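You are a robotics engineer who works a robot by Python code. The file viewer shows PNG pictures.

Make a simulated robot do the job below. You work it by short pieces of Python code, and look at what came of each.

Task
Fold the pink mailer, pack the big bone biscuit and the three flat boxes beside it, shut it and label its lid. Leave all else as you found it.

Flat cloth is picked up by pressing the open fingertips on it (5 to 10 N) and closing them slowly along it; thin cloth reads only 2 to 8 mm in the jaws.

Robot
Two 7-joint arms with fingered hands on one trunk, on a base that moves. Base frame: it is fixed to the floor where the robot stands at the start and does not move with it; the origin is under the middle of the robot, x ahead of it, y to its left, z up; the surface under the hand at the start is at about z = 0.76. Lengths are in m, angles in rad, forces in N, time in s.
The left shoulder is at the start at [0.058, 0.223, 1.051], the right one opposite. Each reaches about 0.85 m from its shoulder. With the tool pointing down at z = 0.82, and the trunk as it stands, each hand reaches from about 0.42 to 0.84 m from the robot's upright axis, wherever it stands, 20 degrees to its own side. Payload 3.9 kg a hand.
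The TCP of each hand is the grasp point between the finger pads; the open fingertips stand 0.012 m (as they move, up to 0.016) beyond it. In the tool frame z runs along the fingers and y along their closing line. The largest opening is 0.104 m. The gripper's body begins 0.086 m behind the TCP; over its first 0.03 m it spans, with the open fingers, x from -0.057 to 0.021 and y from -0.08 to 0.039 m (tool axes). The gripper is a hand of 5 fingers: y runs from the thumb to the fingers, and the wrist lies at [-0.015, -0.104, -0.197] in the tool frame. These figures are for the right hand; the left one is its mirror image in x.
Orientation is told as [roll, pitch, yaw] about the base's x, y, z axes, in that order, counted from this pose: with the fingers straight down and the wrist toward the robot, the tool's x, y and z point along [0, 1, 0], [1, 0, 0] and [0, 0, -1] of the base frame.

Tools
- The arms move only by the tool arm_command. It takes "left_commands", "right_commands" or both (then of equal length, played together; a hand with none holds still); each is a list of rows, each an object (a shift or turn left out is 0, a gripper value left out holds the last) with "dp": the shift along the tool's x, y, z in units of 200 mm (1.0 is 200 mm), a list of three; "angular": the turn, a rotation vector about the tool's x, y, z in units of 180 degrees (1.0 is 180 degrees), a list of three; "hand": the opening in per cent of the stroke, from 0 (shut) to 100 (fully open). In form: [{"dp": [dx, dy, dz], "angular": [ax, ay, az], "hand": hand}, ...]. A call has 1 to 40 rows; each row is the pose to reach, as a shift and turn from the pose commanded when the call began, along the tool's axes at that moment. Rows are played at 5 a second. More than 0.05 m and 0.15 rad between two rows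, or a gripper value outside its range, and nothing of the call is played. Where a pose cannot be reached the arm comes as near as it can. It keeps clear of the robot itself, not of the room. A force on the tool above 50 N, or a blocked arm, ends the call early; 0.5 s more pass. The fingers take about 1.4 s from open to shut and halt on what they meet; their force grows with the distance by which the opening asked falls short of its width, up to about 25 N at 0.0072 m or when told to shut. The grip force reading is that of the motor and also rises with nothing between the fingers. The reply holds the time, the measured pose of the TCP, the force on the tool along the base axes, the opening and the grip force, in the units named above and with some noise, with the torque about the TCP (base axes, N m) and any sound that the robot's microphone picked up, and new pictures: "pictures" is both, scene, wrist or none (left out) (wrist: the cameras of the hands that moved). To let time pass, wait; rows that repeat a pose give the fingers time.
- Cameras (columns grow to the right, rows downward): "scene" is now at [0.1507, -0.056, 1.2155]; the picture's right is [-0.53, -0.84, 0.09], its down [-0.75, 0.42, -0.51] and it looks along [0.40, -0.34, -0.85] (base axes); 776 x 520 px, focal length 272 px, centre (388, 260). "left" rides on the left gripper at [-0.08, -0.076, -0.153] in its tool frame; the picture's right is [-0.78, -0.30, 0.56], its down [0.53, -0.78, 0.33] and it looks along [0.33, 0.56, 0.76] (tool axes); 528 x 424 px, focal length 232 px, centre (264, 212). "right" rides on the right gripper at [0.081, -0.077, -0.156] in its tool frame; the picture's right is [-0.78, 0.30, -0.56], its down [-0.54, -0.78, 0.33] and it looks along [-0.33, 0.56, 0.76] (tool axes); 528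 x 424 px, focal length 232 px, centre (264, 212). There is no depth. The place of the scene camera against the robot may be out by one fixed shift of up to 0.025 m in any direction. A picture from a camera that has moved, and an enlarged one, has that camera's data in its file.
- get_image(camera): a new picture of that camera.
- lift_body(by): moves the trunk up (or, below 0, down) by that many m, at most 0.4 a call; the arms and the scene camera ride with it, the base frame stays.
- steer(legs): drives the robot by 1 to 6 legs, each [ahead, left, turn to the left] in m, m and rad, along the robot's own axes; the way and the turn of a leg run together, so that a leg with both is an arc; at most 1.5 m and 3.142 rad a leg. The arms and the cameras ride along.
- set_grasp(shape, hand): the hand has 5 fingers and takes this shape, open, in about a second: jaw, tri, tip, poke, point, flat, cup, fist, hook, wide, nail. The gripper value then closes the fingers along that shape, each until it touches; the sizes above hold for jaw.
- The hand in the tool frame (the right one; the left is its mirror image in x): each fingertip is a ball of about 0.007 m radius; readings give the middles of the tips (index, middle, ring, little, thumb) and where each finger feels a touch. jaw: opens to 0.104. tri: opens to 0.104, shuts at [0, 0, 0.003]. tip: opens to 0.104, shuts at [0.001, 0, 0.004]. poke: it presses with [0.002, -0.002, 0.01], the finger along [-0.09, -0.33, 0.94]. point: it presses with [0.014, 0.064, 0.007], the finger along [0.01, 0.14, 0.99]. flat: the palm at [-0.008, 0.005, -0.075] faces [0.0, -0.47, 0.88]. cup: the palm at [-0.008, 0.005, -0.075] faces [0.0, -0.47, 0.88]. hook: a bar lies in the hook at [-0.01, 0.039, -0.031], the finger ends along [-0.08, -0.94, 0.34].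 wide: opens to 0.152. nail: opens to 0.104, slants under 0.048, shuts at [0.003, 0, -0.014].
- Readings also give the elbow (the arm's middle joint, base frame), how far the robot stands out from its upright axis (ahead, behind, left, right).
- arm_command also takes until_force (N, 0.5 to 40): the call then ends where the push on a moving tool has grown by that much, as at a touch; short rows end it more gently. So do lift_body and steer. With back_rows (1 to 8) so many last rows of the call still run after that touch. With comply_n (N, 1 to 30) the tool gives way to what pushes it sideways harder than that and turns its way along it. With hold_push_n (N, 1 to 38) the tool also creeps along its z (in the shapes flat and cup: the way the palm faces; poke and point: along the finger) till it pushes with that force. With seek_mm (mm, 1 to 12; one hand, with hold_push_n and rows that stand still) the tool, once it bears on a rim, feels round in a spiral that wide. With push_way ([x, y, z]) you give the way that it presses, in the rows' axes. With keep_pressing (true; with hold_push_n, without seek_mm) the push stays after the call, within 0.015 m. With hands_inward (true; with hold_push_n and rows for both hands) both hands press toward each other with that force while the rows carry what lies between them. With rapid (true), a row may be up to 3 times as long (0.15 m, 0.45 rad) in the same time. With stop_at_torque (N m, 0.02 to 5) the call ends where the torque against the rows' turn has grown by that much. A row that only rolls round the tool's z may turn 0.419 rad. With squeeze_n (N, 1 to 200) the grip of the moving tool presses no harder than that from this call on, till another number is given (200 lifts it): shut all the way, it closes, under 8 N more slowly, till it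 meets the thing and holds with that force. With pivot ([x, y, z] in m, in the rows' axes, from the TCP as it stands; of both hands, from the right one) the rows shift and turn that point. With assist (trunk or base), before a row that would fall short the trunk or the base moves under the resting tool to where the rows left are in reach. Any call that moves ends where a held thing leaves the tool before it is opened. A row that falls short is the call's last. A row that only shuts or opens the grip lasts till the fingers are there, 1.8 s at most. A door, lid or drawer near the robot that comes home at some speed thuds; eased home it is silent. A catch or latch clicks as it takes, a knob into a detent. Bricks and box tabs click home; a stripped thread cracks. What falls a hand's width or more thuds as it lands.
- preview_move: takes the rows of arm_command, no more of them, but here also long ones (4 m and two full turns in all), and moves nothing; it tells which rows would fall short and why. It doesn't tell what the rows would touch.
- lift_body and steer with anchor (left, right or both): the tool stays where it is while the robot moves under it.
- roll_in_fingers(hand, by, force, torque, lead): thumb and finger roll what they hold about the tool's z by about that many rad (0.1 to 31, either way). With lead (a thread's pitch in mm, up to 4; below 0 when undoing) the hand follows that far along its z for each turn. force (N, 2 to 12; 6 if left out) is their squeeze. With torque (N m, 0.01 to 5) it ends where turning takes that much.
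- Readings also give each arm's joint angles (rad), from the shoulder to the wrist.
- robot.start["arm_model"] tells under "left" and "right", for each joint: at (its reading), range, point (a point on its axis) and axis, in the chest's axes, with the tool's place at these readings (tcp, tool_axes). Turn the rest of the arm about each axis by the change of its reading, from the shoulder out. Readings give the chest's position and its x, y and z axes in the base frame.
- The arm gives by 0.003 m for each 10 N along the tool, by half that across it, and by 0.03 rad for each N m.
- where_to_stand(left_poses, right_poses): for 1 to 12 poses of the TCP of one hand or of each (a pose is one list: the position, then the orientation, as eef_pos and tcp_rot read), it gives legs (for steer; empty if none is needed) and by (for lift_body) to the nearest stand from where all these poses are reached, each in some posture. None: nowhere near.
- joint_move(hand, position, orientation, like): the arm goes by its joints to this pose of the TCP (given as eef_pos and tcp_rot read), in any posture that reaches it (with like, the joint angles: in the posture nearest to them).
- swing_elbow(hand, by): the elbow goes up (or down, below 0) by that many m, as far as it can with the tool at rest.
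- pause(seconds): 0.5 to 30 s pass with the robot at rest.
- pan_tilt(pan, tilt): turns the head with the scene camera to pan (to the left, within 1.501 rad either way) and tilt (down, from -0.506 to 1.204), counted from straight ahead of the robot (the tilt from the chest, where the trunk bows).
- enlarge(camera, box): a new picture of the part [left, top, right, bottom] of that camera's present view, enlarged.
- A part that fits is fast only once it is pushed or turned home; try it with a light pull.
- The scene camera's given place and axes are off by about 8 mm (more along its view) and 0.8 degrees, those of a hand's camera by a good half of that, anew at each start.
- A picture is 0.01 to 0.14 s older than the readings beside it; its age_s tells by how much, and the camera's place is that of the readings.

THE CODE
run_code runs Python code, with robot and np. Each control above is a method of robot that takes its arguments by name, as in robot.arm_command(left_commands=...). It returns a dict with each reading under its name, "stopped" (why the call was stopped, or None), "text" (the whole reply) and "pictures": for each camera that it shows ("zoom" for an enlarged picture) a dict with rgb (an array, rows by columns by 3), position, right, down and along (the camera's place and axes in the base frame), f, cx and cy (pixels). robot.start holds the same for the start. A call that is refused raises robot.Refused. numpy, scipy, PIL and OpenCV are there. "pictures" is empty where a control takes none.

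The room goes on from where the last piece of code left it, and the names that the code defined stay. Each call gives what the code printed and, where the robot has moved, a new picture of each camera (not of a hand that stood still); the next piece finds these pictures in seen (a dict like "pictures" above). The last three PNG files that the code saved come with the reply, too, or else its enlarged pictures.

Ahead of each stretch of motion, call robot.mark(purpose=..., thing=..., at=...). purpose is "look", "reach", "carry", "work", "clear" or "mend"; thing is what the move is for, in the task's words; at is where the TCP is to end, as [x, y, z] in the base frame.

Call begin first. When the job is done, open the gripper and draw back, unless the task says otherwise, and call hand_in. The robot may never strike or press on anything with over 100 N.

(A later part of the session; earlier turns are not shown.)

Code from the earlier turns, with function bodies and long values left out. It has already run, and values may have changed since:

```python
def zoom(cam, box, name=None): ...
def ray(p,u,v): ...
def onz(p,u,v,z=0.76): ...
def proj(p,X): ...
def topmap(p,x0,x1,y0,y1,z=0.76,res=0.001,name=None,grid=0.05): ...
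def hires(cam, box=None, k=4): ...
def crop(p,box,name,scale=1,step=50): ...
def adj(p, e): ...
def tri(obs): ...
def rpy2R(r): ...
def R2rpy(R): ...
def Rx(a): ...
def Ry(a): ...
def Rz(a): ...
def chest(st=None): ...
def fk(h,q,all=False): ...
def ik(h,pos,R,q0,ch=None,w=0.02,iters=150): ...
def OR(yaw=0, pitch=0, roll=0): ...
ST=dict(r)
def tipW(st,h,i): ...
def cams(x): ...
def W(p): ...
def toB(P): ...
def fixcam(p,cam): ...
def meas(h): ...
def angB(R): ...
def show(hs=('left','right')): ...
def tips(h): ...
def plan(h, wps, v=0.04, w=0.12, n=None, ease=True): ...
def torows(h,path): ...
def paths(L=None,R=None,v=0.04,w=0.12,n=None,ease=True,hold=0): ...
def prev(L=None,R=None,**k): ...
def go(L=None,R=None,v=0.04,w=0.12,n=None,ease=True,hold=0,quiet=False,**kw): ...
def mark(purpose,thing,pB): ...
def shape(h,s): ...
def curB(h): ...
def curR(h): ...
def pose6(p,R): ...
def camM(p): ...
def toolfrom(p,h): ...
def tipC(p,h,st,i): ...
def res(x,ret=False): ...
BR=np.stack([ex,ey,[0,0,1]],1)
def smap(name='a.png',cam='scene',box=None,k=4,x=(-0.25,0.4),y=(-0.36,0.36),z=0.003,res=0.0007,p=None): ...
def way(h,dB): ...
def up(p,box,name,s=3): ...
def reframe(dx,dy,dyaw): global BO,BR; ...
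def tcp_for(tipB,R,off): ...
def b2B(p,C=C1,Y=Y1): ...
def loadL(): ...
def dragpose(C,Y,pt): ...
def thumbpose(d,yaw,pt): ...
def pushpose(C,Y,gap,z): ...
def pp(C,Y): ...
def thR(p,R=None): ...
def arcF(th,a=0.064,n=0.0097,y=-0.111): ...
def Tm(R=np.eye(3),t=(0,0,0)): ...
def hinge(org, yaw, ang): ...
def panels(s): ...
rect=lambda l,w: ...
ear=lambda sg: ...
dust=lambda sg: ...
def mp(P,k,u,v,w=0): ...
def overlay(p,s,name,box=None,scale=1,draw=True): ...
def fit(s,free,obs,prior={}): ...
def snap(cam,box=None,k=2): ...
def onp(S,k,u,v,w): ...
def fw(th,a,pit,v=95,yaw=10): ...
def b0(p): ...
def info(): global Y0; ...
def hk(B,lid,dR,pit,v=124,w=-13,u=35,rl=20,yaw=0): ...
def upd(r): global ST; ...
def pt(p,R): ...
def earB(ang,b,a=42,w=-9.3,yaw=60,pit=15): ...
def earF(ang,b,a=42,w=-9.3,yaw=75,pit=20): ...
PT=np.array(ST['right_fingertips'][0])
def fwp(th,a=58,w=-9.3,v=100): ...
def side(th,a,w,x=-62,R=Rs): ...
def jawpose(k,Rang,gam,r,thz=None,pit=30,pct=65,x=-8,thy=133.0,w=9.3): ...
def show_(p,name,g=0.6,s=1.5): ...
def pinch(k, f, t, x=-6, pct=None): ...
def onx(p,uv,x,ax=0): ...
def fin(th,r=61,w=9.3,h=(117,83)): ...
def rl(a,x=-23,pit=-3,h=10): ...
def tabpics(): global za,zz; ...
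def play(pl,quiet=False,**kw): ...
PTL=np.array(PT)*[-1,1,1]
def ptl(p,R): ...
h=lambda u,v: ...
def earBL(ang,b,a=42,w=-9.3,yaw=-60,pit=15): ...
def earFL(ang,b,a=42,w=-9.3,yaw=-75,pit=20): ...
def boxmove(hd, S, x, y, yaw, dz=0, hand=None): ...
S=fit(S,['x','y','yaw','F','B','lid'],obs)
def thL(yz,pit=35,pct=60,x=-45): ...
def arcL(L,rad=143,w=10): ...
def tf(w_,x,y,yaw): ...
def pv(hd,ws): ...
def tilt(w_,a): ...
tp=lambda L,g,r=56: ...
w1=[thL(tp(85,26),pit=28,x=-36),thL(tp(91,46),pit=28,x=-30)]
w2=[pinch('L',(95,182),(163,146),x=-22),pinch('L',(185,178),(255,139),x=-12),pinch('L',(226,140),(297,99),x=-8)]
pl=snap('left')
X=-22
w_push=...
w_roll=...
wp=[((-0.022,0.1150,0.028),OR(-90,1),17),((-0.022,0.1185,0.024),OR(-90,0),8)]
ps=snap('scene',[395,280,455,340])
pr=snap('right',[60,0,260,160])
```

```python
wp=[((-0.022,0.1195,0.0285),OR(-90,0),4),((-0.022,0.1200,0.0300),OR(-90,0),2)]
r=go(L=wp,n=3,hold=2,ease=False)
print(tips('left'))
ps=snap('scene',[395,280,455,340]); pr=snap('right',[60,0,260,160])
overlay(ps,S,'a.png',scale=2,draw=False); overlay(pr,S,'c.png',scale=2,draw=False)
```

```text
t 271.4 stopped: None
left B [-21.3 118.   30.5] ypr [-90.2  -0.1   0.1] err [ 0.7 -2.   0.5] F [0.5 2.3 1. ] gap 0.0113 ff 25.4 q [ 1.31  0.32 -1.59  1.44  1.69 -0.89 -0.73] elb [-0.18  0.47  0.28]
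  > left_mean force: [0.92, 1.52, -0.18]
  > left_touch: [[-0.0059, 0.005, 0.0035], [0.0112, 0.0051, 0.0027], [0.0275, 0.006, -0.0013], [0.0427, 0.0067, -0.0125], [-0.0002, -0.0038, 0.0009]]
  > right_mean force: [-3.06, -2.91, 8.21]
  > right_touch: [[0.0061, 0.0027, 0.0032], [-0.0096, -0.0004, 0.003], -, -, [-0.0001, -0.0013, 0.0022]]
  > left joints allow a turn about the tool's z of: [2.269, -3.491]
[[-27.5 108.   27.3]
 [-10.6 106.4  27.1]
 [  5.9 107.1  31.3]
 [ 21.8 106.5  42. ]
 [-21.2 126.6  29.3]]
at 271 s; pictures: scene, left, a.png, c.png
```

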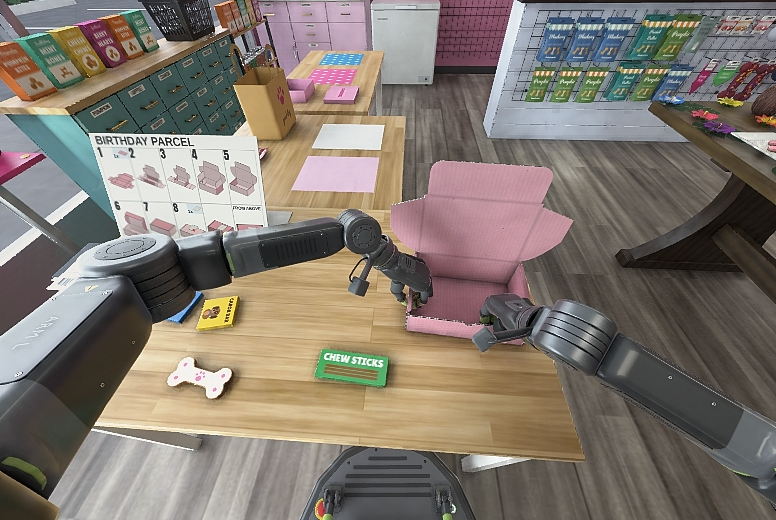

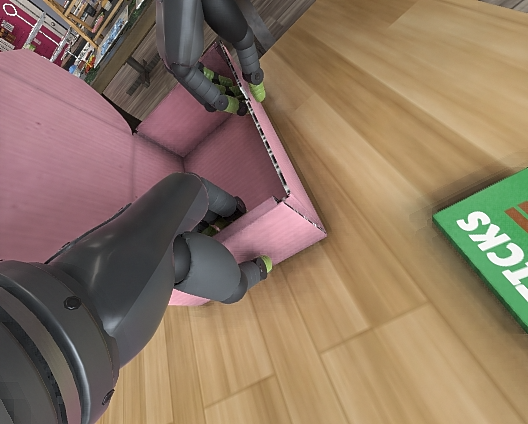

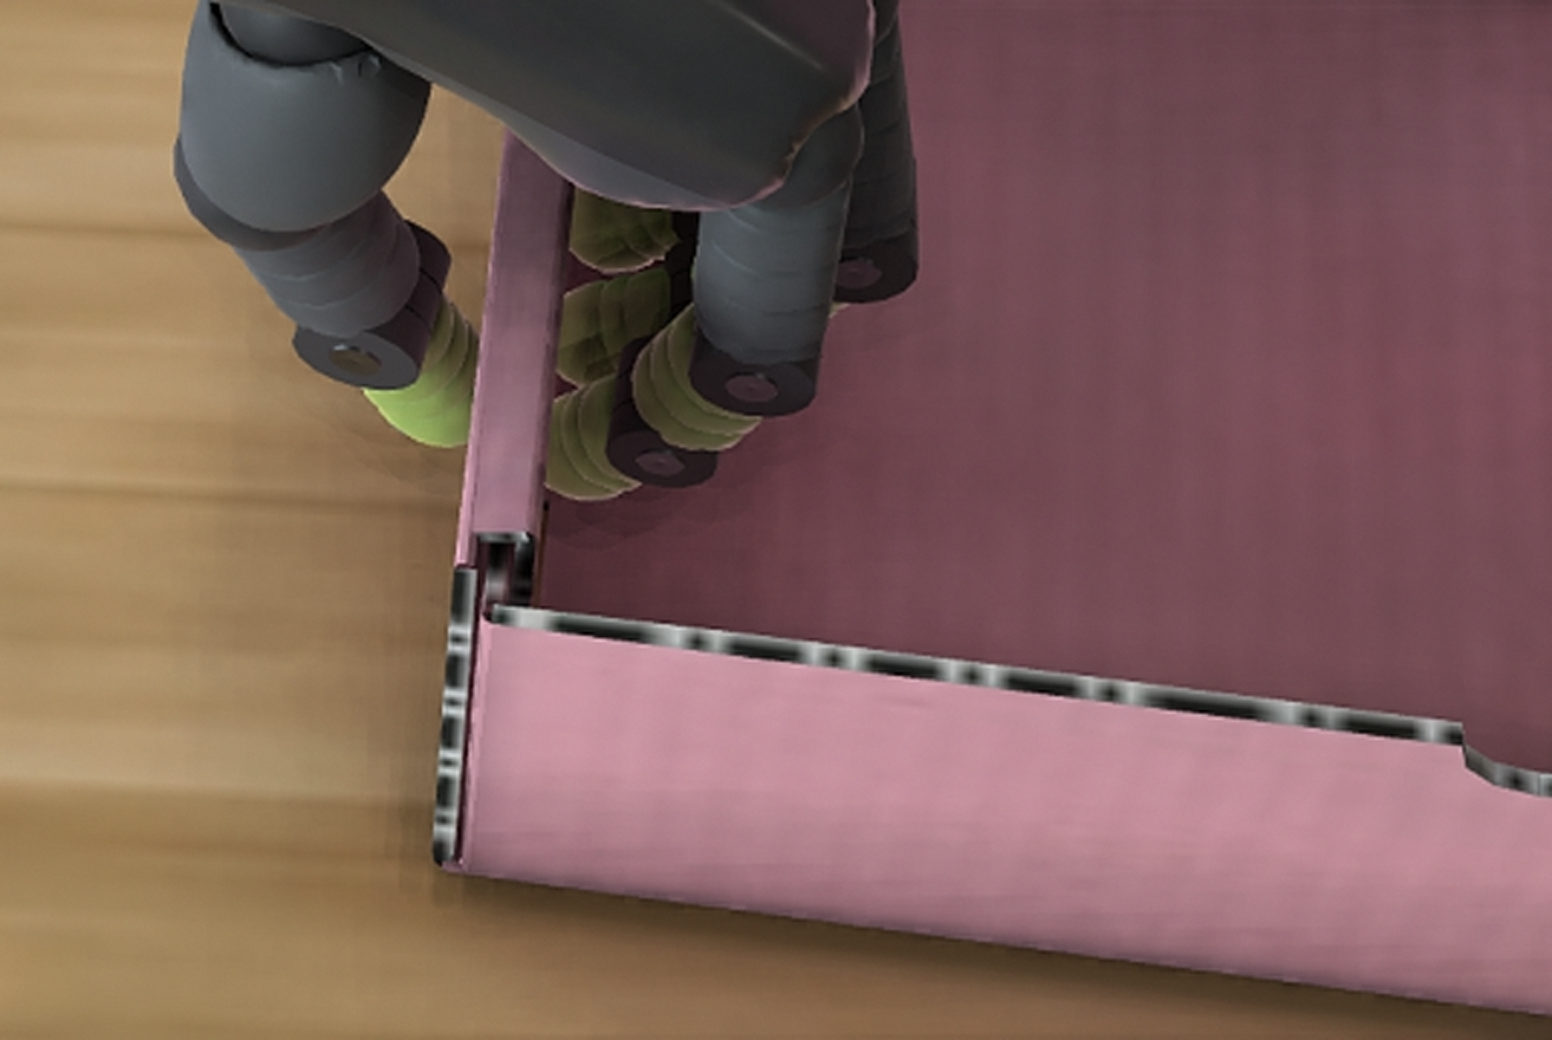

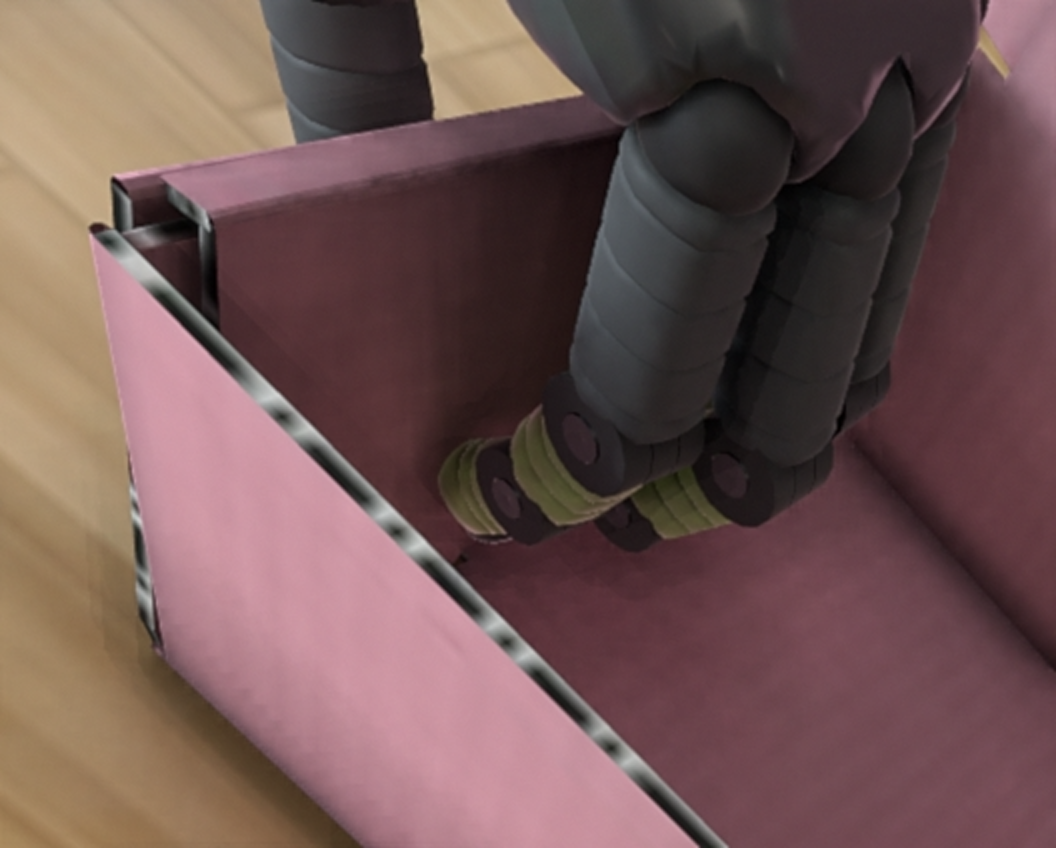

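```python
mark('work','pink mailer: left tabs into their slots',(-0.028,0.118,0.026))
wp=[((-0.022,0.1190,0.0290),OR(-90,0,-3),11),((-0.024,0.1190,0.0235),OR(-90,0,-16),11),((-0.027,0.1190,0.0255),OR(-90,-1,-23),11)]
r=go(L=wp,n=7,hold=2)
print(tips('left'),np.array(ST['left_moment'])@BR)
ps=snap('scene',[395,280,455,340]); pr=snap('right',[60,0,260,160])
overlay(ps,S,'a.png',scale=1,draw=False); overlay(pr,S,'c.png',scale=2,draw=False)
```

```text
t 273.7 stopped: None
left B [-27.6 118.3  27.9] ypr [-90.2  -1.  -22.6] err [-0.6 -0.7  2.4] F [-0.3  2.3 -0.5] gap 0.0112 ff 3.9 q [ 1.28  0.14 -1.52  1.    2.02 -1.24 -0.88] elb [-0.17  0.41  0.27]
  > left_mean force: [1.94, 0.87, -0.01]
  > left_touch: [[-0.0051, 0.0047, 0.003], [0.011, 0.0048, 0.0033], -, [0.0428, 0.0056, -0.0119], [-0.0001, -0.0054, 0.002]]
  > right_mean force: [-3.36, -2.05, 8.8]
  > right_touch: [[0.0061, 0.0044, 0.0031], [-0.0093, -0.0002, 0.0047], -, -, [-0.0008, -0.0003, 0.0015]]
  > left joints allow a turn about the tool's z of: [0.524, -2.967]
  > heard: click, click
[[-34.5 108.3  27.1]
 [-18.9 106.8  20.4]
 [ -2.1 106.7  17.7]
 [ 17.  107.   22.1]
 [-27.7 128.3  25.8]] [ 0.0449 -0.0445 -0.07  ]
at 274 s; pictures: scene, left, a.png, c.png
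```

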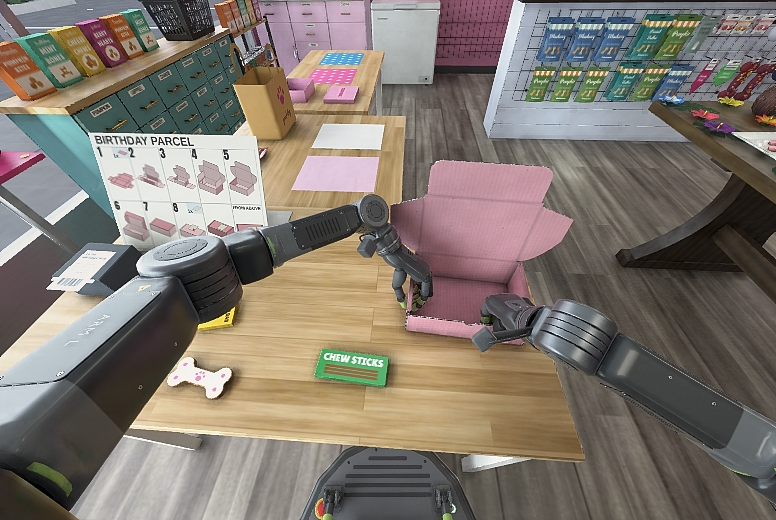

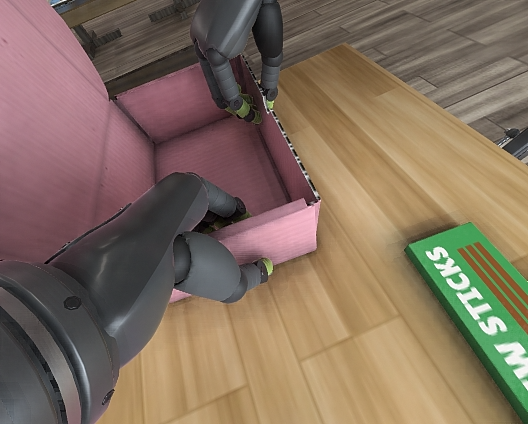

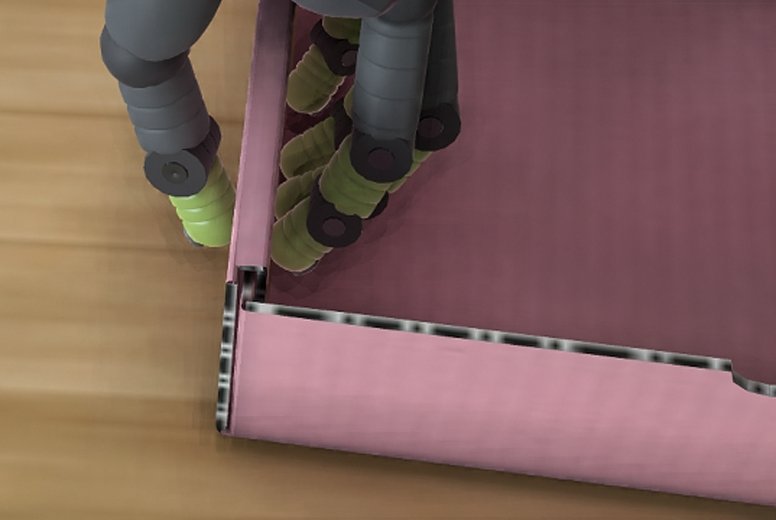

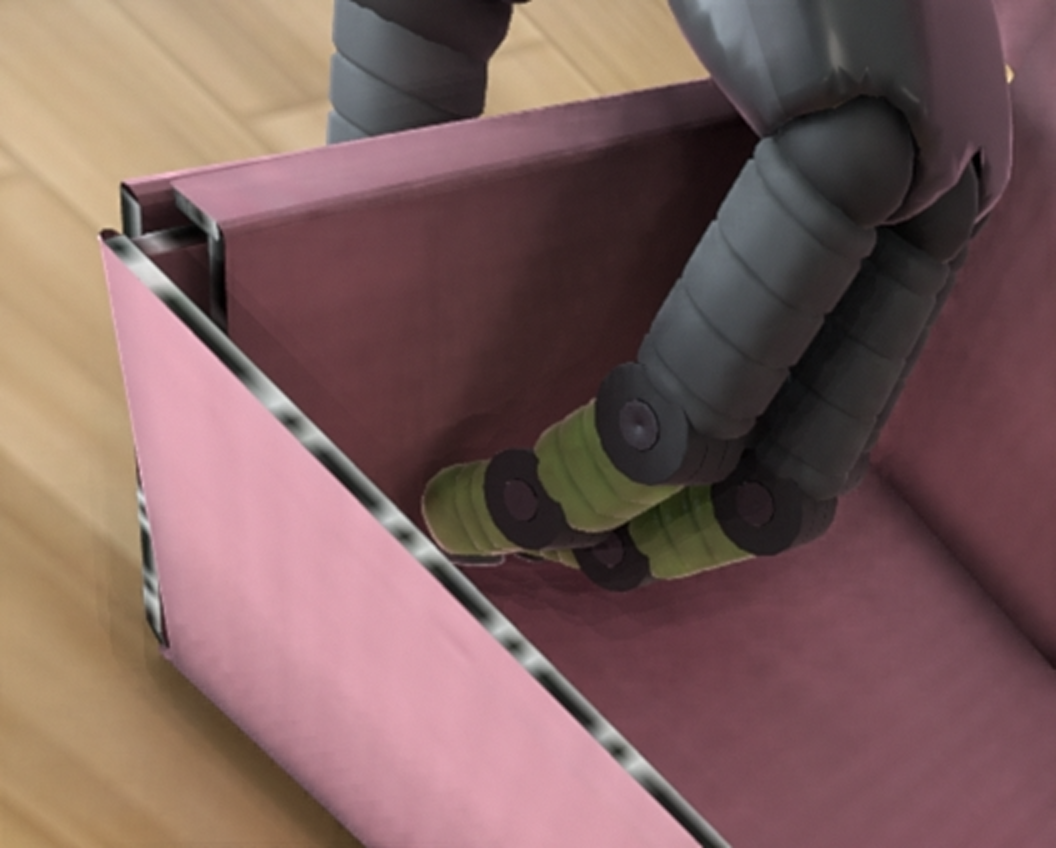

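```python
dy=0.042
pr_,Rr_=curB('right'),curR('right')
mark('carry','pink mailer: away from the table edge',pr_+[0,dy,0])
r=go(L=[((-0.027,0.121,0.028),OR(-90,-1,-20),11),((-0.025,0.118+dy,0.034),OR(-90,0,-6),11)],R=[(pr_+[0,0.002,0.006],Rr_,0),(pr_+[0,dy,0.006],Rr_,0)],n=7,quiet=True)
reframe(0,dy,0)
mark('clear','pink mailer: left wall is locked',(-0.02,0.19,0.135))
r=go(L=[((-0.025,0.117,0.040),OR(-90,0,-2),30),((-0.024,0.119,0.098),OR(-86,4),36),((-0.018,0.150,0.125),OR(-76,12),60),((-0.010,0.215,0.135),OR(-66,22),100)],R=[(pr_+[0,0,0.004],Rr_,0),(pr_+[0,0,-0.001],Rr_,0)],n=11)
shape('left','point')
ps=snap('scene',[260,130,590,380]); pl=snap('left'); pr=snap('right')
S.update(L=90,sL=88,iL=92,eFL=89,eBL=89)
overlay(ps,S,'a.png',scale=2); overlay(pl,S,'b.png'); overlay(pr,S,'c.png')
```

```text
frame [ 0.3167 -0.5596  0.76  ] -26.81791379253099
t 277.8 stopped: None
left B [-12.3 217.7 134.5] ypr [-66.   22.2   0.4] err [-2.3  2.7 -0.5] F [ 0.8  0.9 -0.2] gap 0.0978 ff 0.1 q [ 1.2   0.92 -1.33  1.83  1.88 -0.62 -0.7 ] elb [-0.3   0.58  0.3 ]
right B [-82.4 -43.   41.1] ypr [12.3 -1.1  0.1] err [-1.7  1.3  2.9] F [-0.  -1.   7.4] gap 0.0016 ff 16.1 q [ 0.38  0.76 -0.73  2.35  0.32 -1.53  0.9 ] elb [-0.3  -0.34  0.15]
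  > right_touch: [[0.0076, 0.0041, 0.0033], [-0.0106, 0.0011, 0.0047], [-0.0258, -0.0026, -0.0011], -, [-0.0017, -0.0008, 0.0016]]
  > left joints allow a turn about the tool's z of: [2.793, -0.175]
  > right joints allow a turn about the tool's z of: [0.524, -4.363]
left point None [[-14.0, 68.0, -2.0], [10.0, -8.0, -52.0], [25.0, -11.0, -60.0], [37.0, -11.0, -60.0], [-18.0, 32.0, -26.0]] 0.0
at 279 s; pictures: scene, right, left, a.png, b.png, c.png
```

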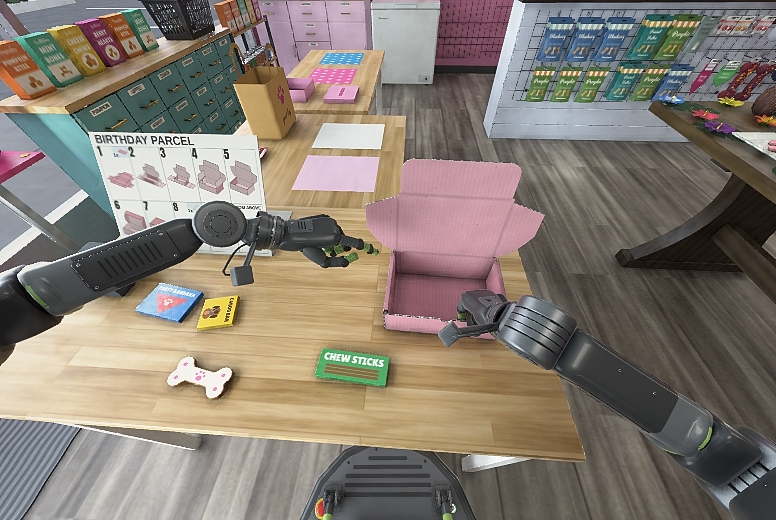

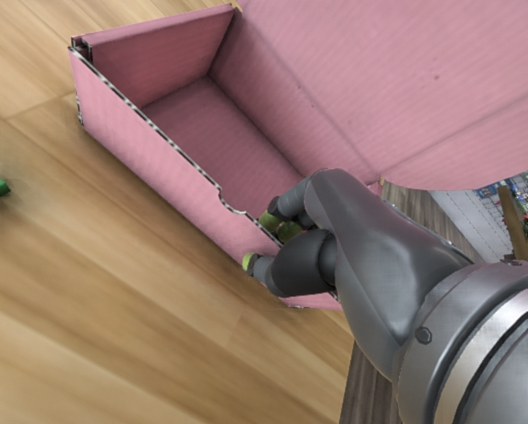

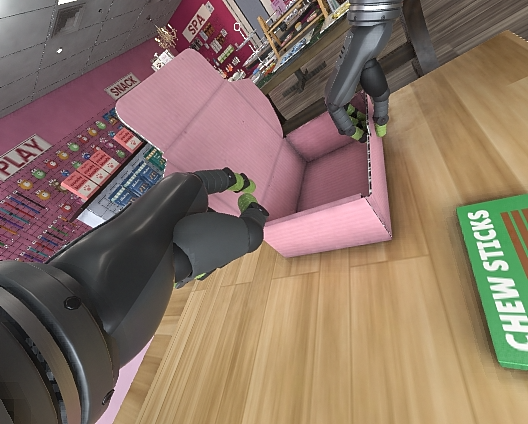

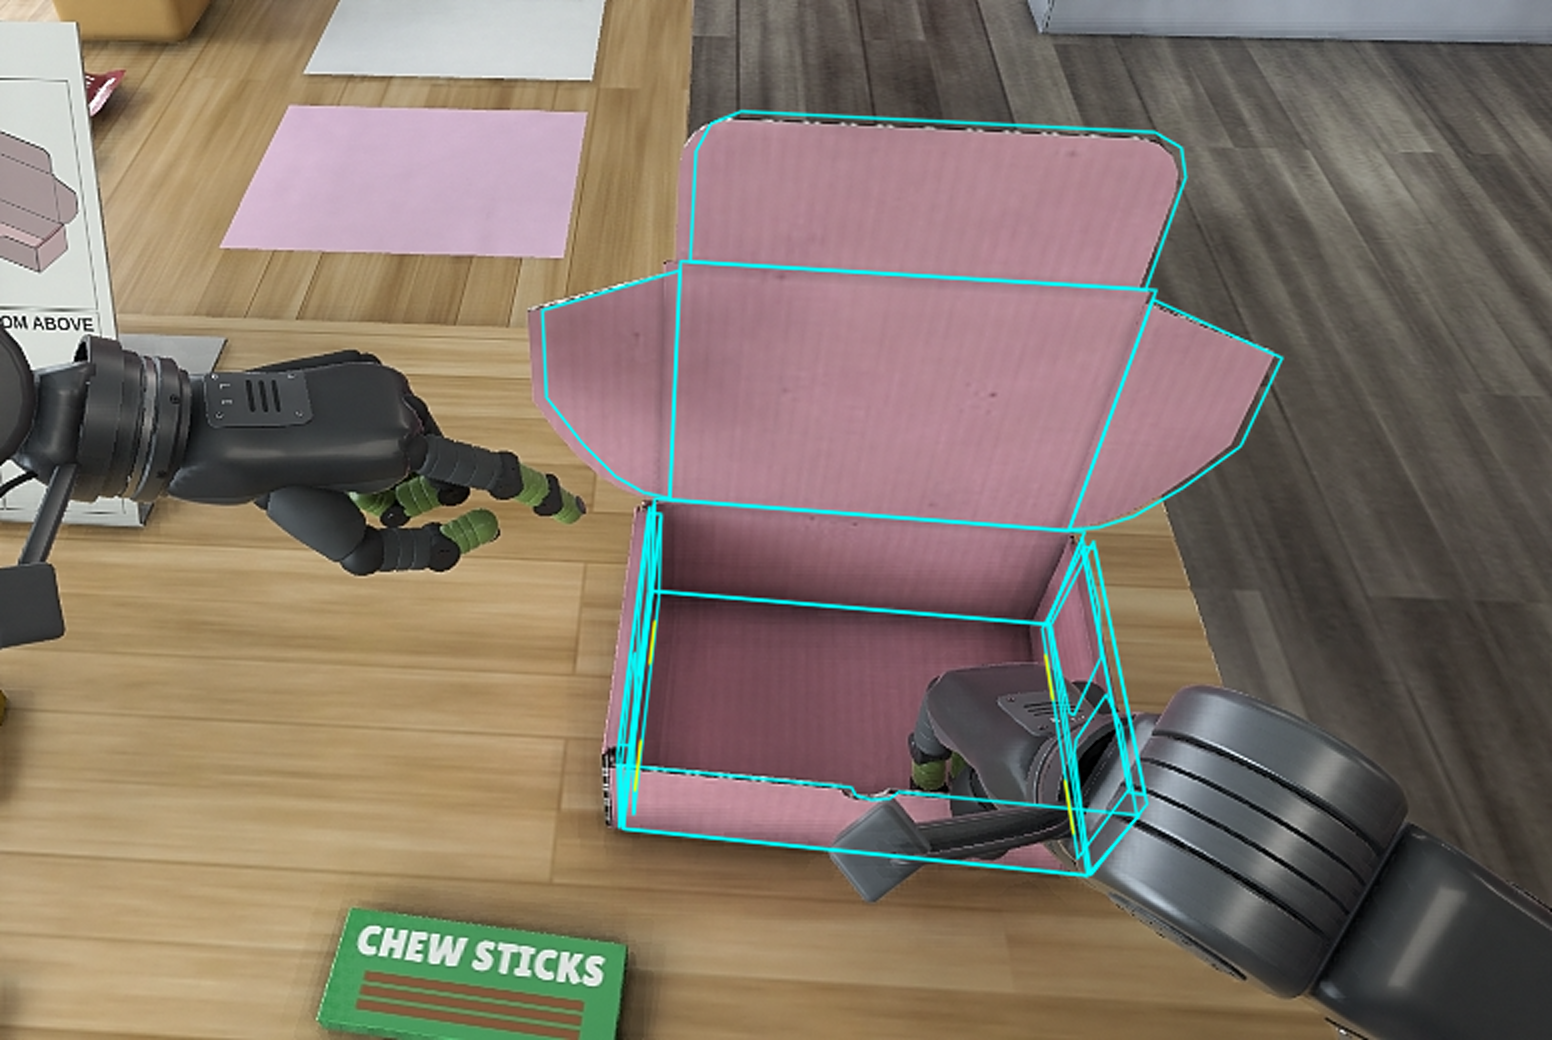

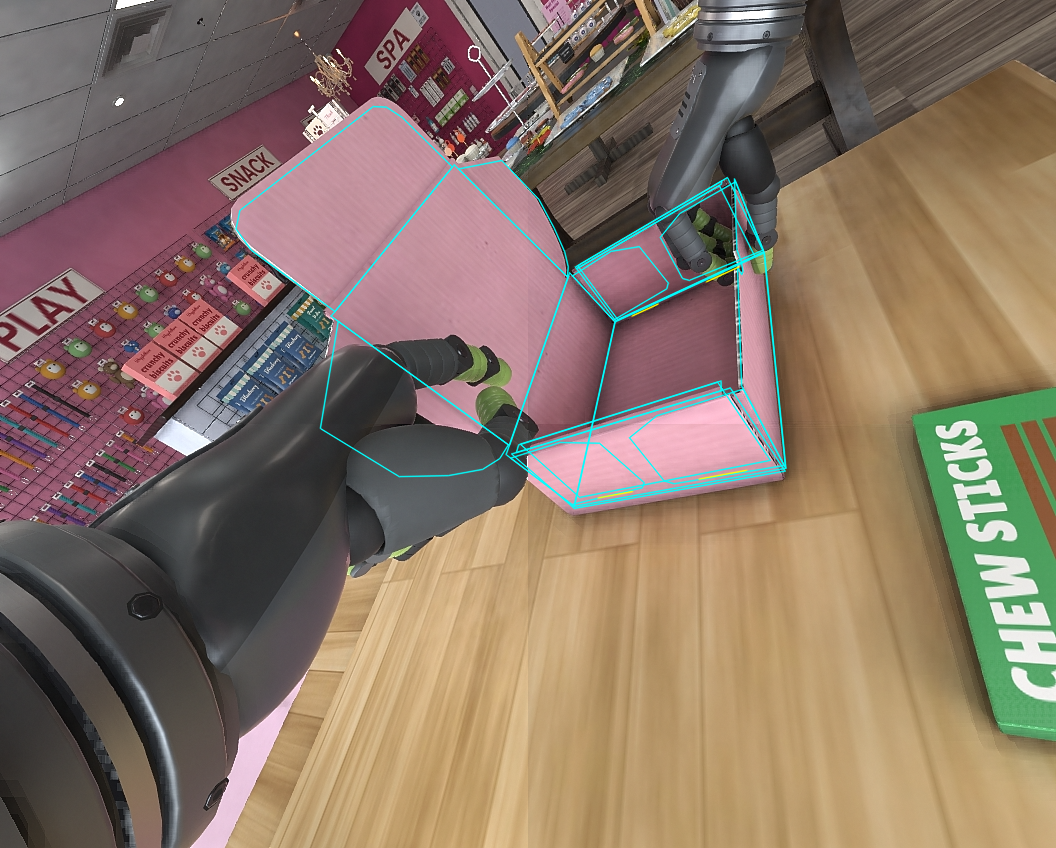

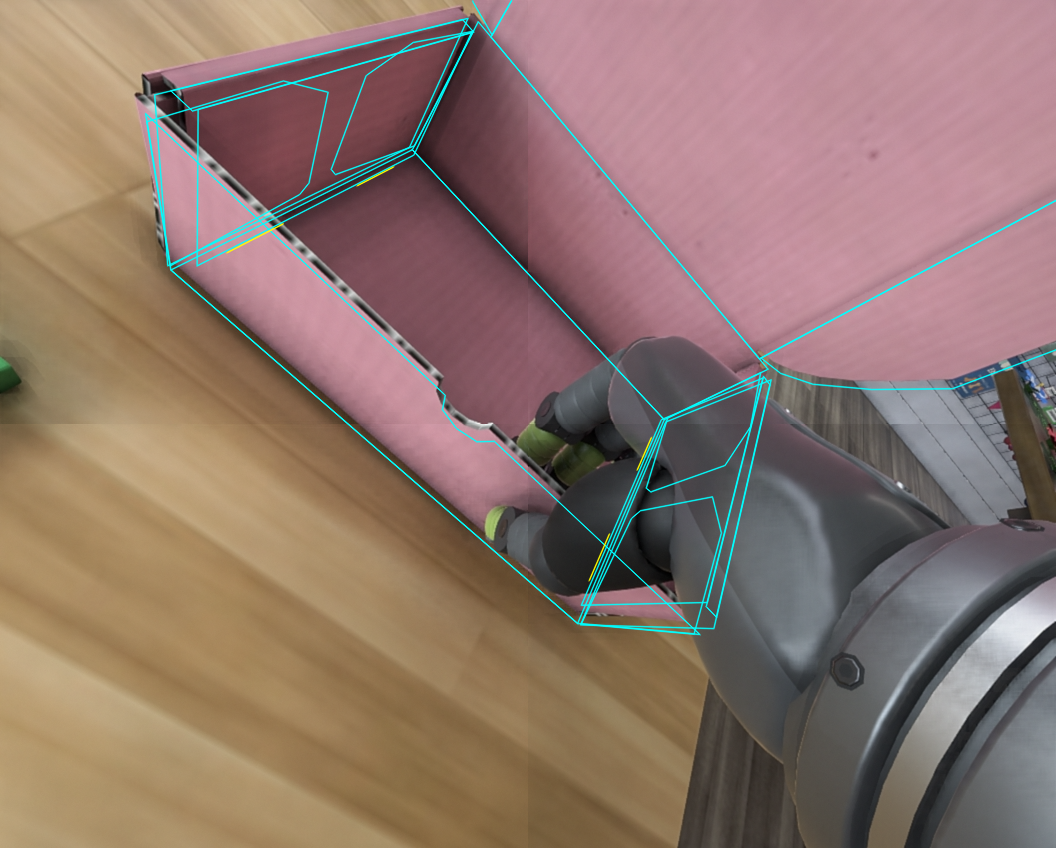

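```python
reframe(0.001,0.0045,0); S.update(B=86,lid=-4)
info()
print('card corner',np.round(1000*toB(onz(ps,145/2,528/2,0.7595))) if True else '')
def dfl(k,phi,u,d=0,v=70,w=-9.3,yaw=60,pit=35):
    sg=1 if k=='L' else -1
    s=dict(S); s['d'+k]=phi; s['lid']=S['lid']+d
    p=onp(s,'d'+k,u,-sg*v,w); R=OR(-sg*yaw,pit)
    return (tcp_for(p,R,PTL if k=='L' else PT),R)
def flap_path(k): return [dfl(k,0,92,w=-4,yaw=56),dfl(k,0,84,w=-18,yaw=58),dfl(k,0,62,w=-15,yaw=62),dfl(k,22,59,9,yaw=62),dfl(k,45,53,10,yaw=60),dfl(k,70,49,5,yaw=58),dfl(k,98,50,0,yaw=56),dfl(k,115,53,-4,yaw=55),dfl(k,131,56,-7,yaw=54)]
wl=[ptl((0.045,0.215,0.156),OR(-58,32))]+flap_path('L')
for w_ in wl: print(np.round(1000*(w_[0]+w_[1]@PTL)),'wrist',np.round(1000*(w_[0]+w_[1]@np.array([0.015,-0.104,-0.197]))))
print(pv('left',wl)); print(tips('left')[0])
```

```text
frame [ 0.3196 -0.5561  0.76  ] -26.81791379253099
robot [-0.4699  0.0761  0.    ] Y0 7.863360542355267 C in B0 [-0.0611 -0.1253  0.    ]
table edge [[-269.0, -236.0], [-109.0, -228.0], [92.0, -218.0], [342.0, -205.0]] chew [-0.1421  0.1088  0.    ] [-0.1392  0.2486  0.    ]
card corner [ 98. 454.  -1.]
[ 45. 215. 156.] wrist [-62. 440. 232.]
[ 99. 204. 149.] wrist [-17. 428. 212.]
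[113. 196. 147.] wrist [  4. 424. 210.]
[110. 174. 148.] wrist [ 18. 409. 211.]
[ 71. 170. 150.] wrist [-22. 405. 213.]
[ 52. 156. 149.] wrist [-48. 388. 212.]
[ 47. 137. 152.] wrist [-62. 366. 215.]
[ 45. 114. 157.] wrist [-72. 339. 220.]
[ 49.  98. 160.] wrist [-71. 320. 223.]
[ 57.  82. 160.] wrist [-67. 302. 223.]
every row is in reach
[ -0.6 150.8 161.4]
at 279 s; pictures: scene
```

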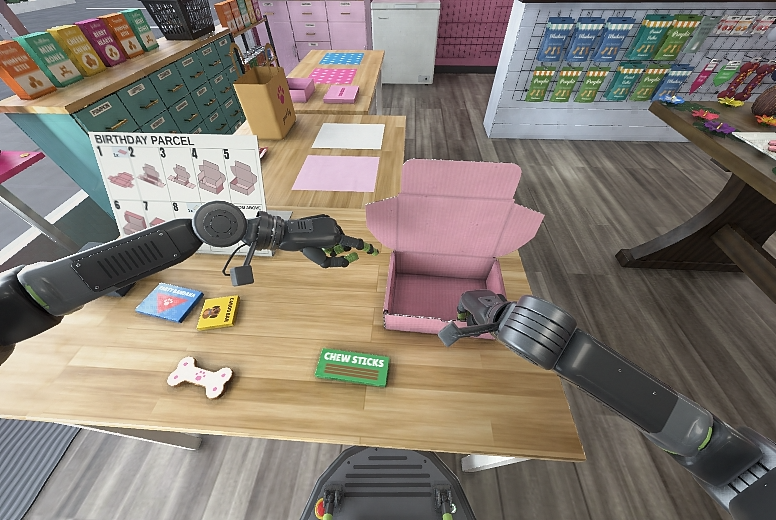

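```python
wl[0]=ptl((0.055,0.198,0.156),OR(-58,32))
pr_,Rr_=curB('right'),curR('right')
mark('work','pink mailer: left dust flap',wl[-1][0])
r=go(L=wl,R=[(pr_+[0,0,-0.002],Rr_,0)],n=19,hold=1)
print(tips('left')[0])
ps=snap('scene',[260,130,590,380]); pl=snap('left'); pr=snap('right')
St={**S,'dL':131,'lid':S['lid']-7}
overlay(ps,St,'a.png',scale=2); overlay(pl,St,'b.png')
```

```text
t 284.0 stopped: None
left B [ 34.4 135.4 121.8] ypr [-54.   35.   -0.1] err [-2.5  2.2  0.1] F [-0.3  2.3 -0.2] gap 0.0 ff 0.0 q [ 1.56  0.7  -1.98  1.78  1.94  0.14 -0.5 ] elb [-0.23  0.53  0.36]
right B [-80.5 -47.7  40.8] ypr [12.3 -1.1  0.1] err [1.2 1.1 4.6] F [ 2.1 -1.9  6.6] gap 0.0017 ff 16.1 q [ 0.38  0.76 -0.73  2.34  0.32 -1.52  0.9 ] elb [-0.3  -0.35  0.15]
  > left_touch: [[-0.0202, 0.0689, 0.0052], -, -, -, -]
  > right_touch: [[0.0076, 0.0051, 0.0031], [-0.0098, -0.0006, 0.004], -, -, [0.0001, -0.0005, 0.0011]]
  > left joints allow a turn about the tool's z of: [0.0, -0.698]
  > right joints allow a turn about the tool's z of: [0.524, -4.363]
[ 52.1  85.5 159.1]
at 284 s; pictures: scene, left, a.png, b.png
```

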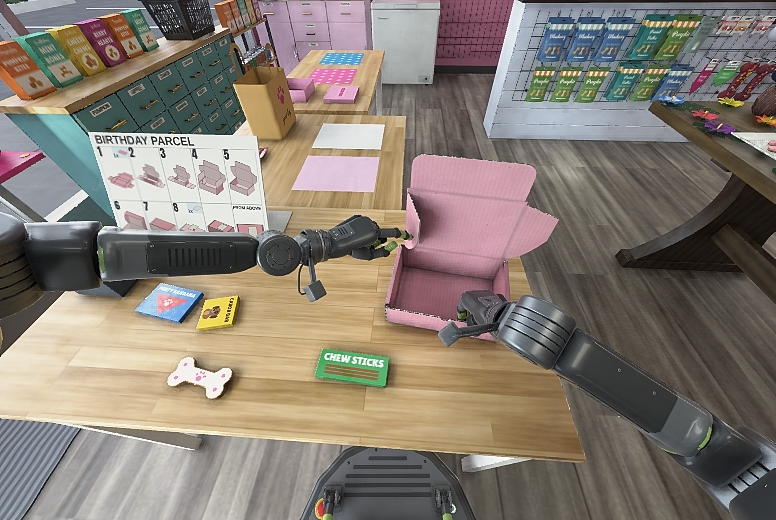

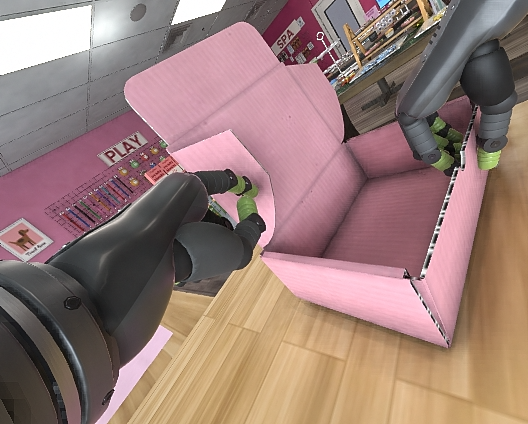

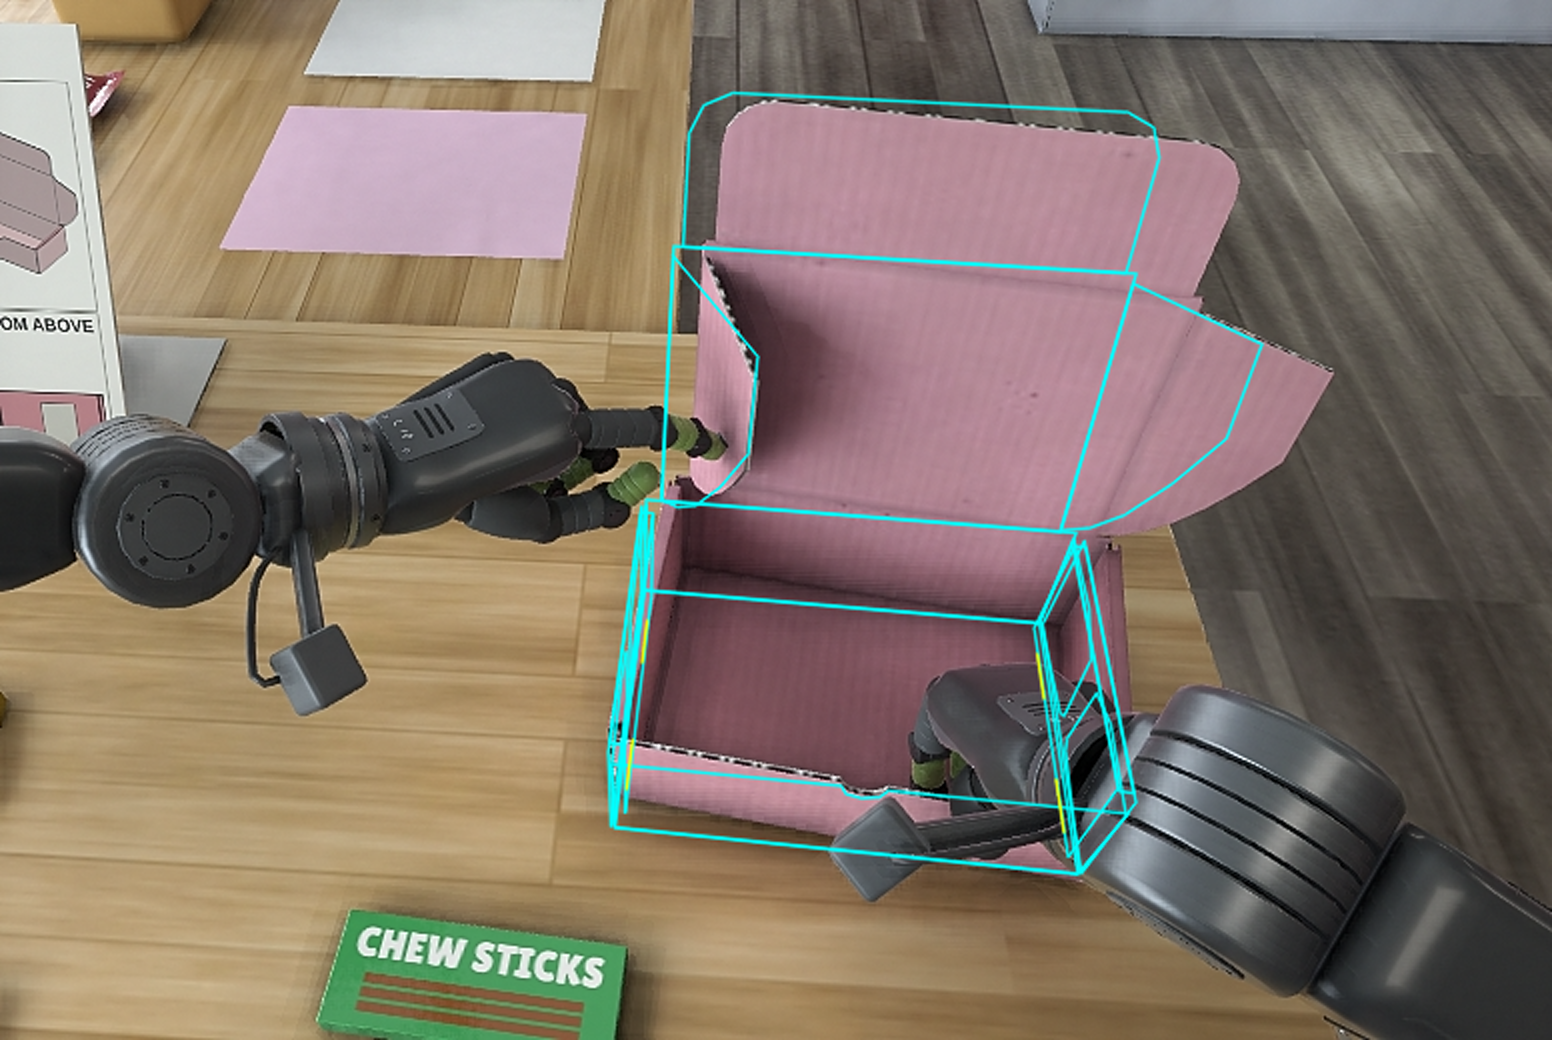

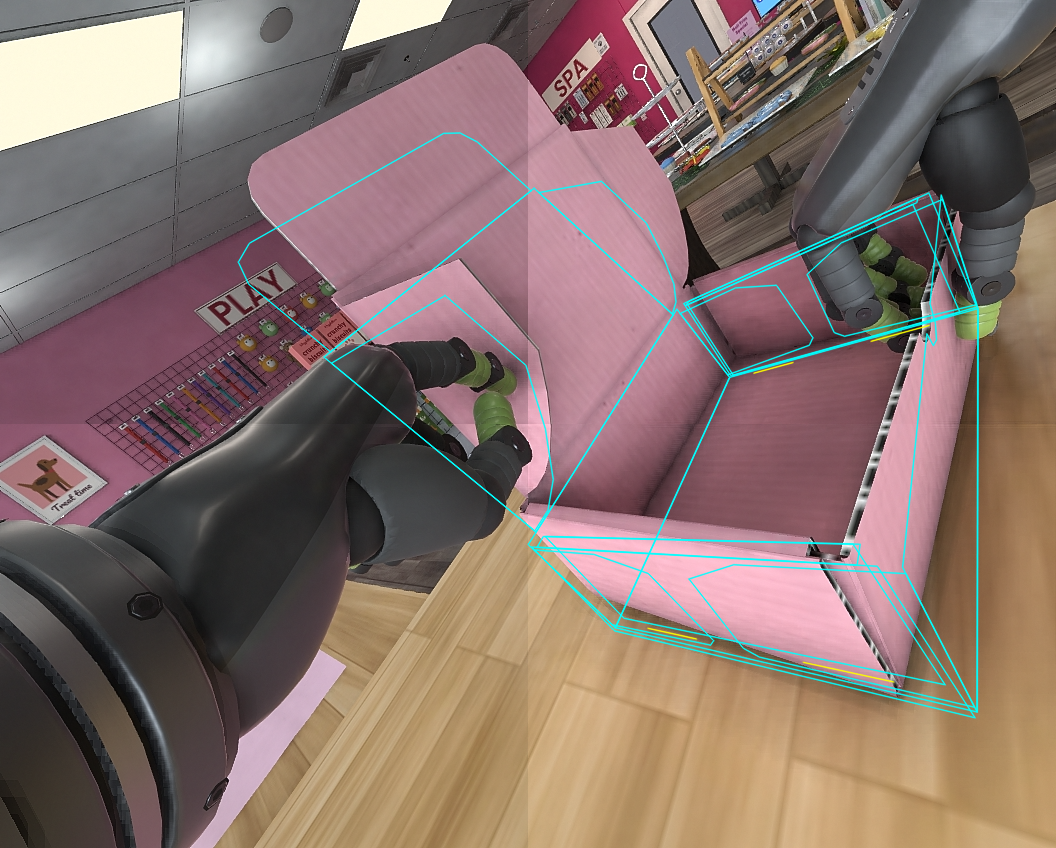

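```python
obs=[(ps,[(('dL',69,-119),h(752,370)),(('dR',69,119),h(1333,372)),(('lid',151,111.8),h(706,241)),(('lid',151,-111.8),h(1200,297)),(('F',76.2,-120.5),h(620,738)),(('base',80.3,113),h(683,567)),(('B',78.2,-120.5),h(1103,538))]),
 (pl,[(('dL',69,-119),(460,260)),(('dL',69,-65.5),(539,350)),(('lid',151,111.8),(333,305)),(('lid',151,-111.8),(566,126)),(('L',0,79.8,-2),(896,690)),(('L',78.8,79.8,-1),(822,561)),(('base',80.3,-113),(733,358)),(('dR',69,119),(635,126))])]
St=fit(St,['x','y','yaw','B','lid','dL'],obs)
overlay(pl,St,'b.png')
```

```text
{'x': np.float64(7.8), 'y': np.float64(-12.0), 'yaw': np.float64(-5.7), 'B': np.float64(90.4), 'lid': np.float64(-9.1), 'dL': np.float64(116.3)} res [6, 8, -6, 10, 12, 6, -3, 7, 4, -9, 8, 3, 11, 11, 3, 53, 0, 30, 39, 44, -1, 58, 4, 4, -46, -19, 10, 21, 0, 47]
at 284 s; pictures: b.png
```

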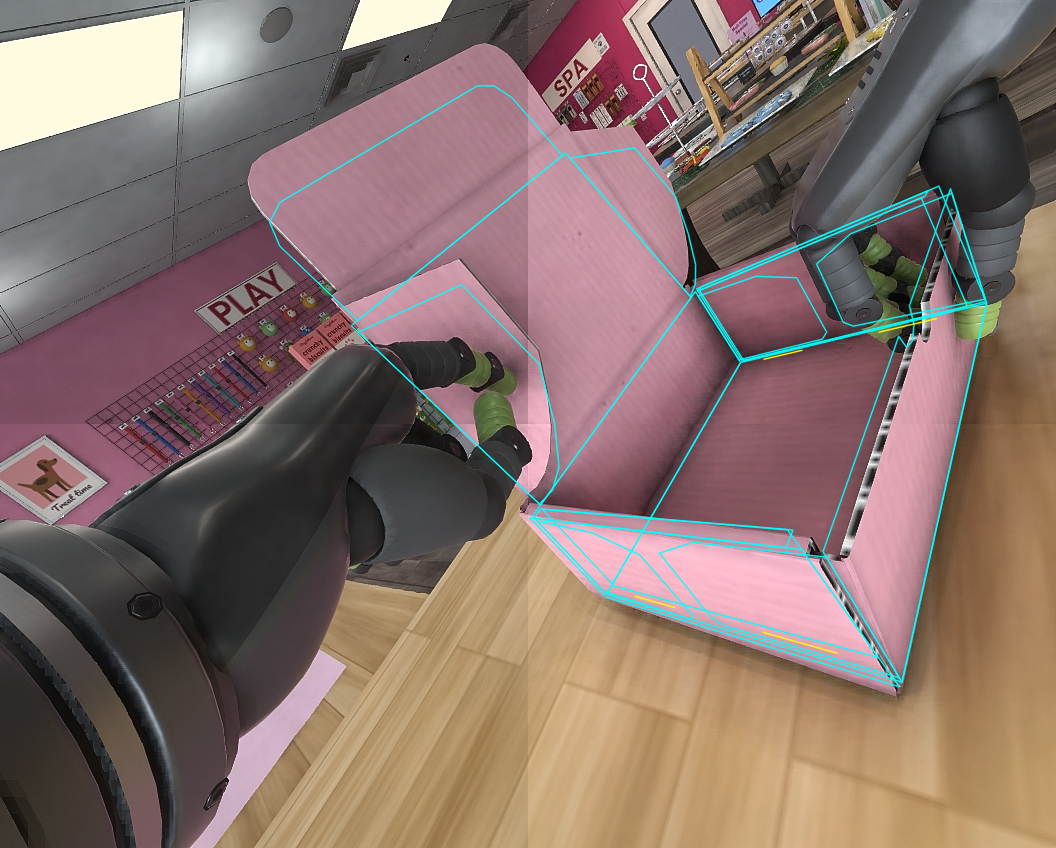

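```python
St=fit(St,['x','y','z','roll','pitch','yaw','B','lid','dL'],obs)
overlay(pl,St,'b.png'); overlay(ps,St,'a.png',scale=2)
print(tips('left')[0], 1000*onp(St,'dL',56,-70,-9))
```

```text
{'x': np.float64(8.8), 'y': np.float64(-10.6), 'z': np.float64(8.5), 'roll': np.float64(-0.5), 'pitch': np.float64(-4.3), 'yaw': np.float64(-5.3), 'B': np.float64(90.0), 'lid': np.float64(-9.1), 'dL': np.float64(118.4)} res [2, 12, 3, 2, 1, 3, 2, 0, 0, 1, 5, -7, 13, 1, -1, 4, 0, -2, 2, -4, -8, 1, 5, 11, -3, 0, -12, 1, -5, -1]
[ 52.1  85.5 159.1] [ 43.9832  81.1028 165.8089]
at 284 s; pictures: b.png, a.png
```

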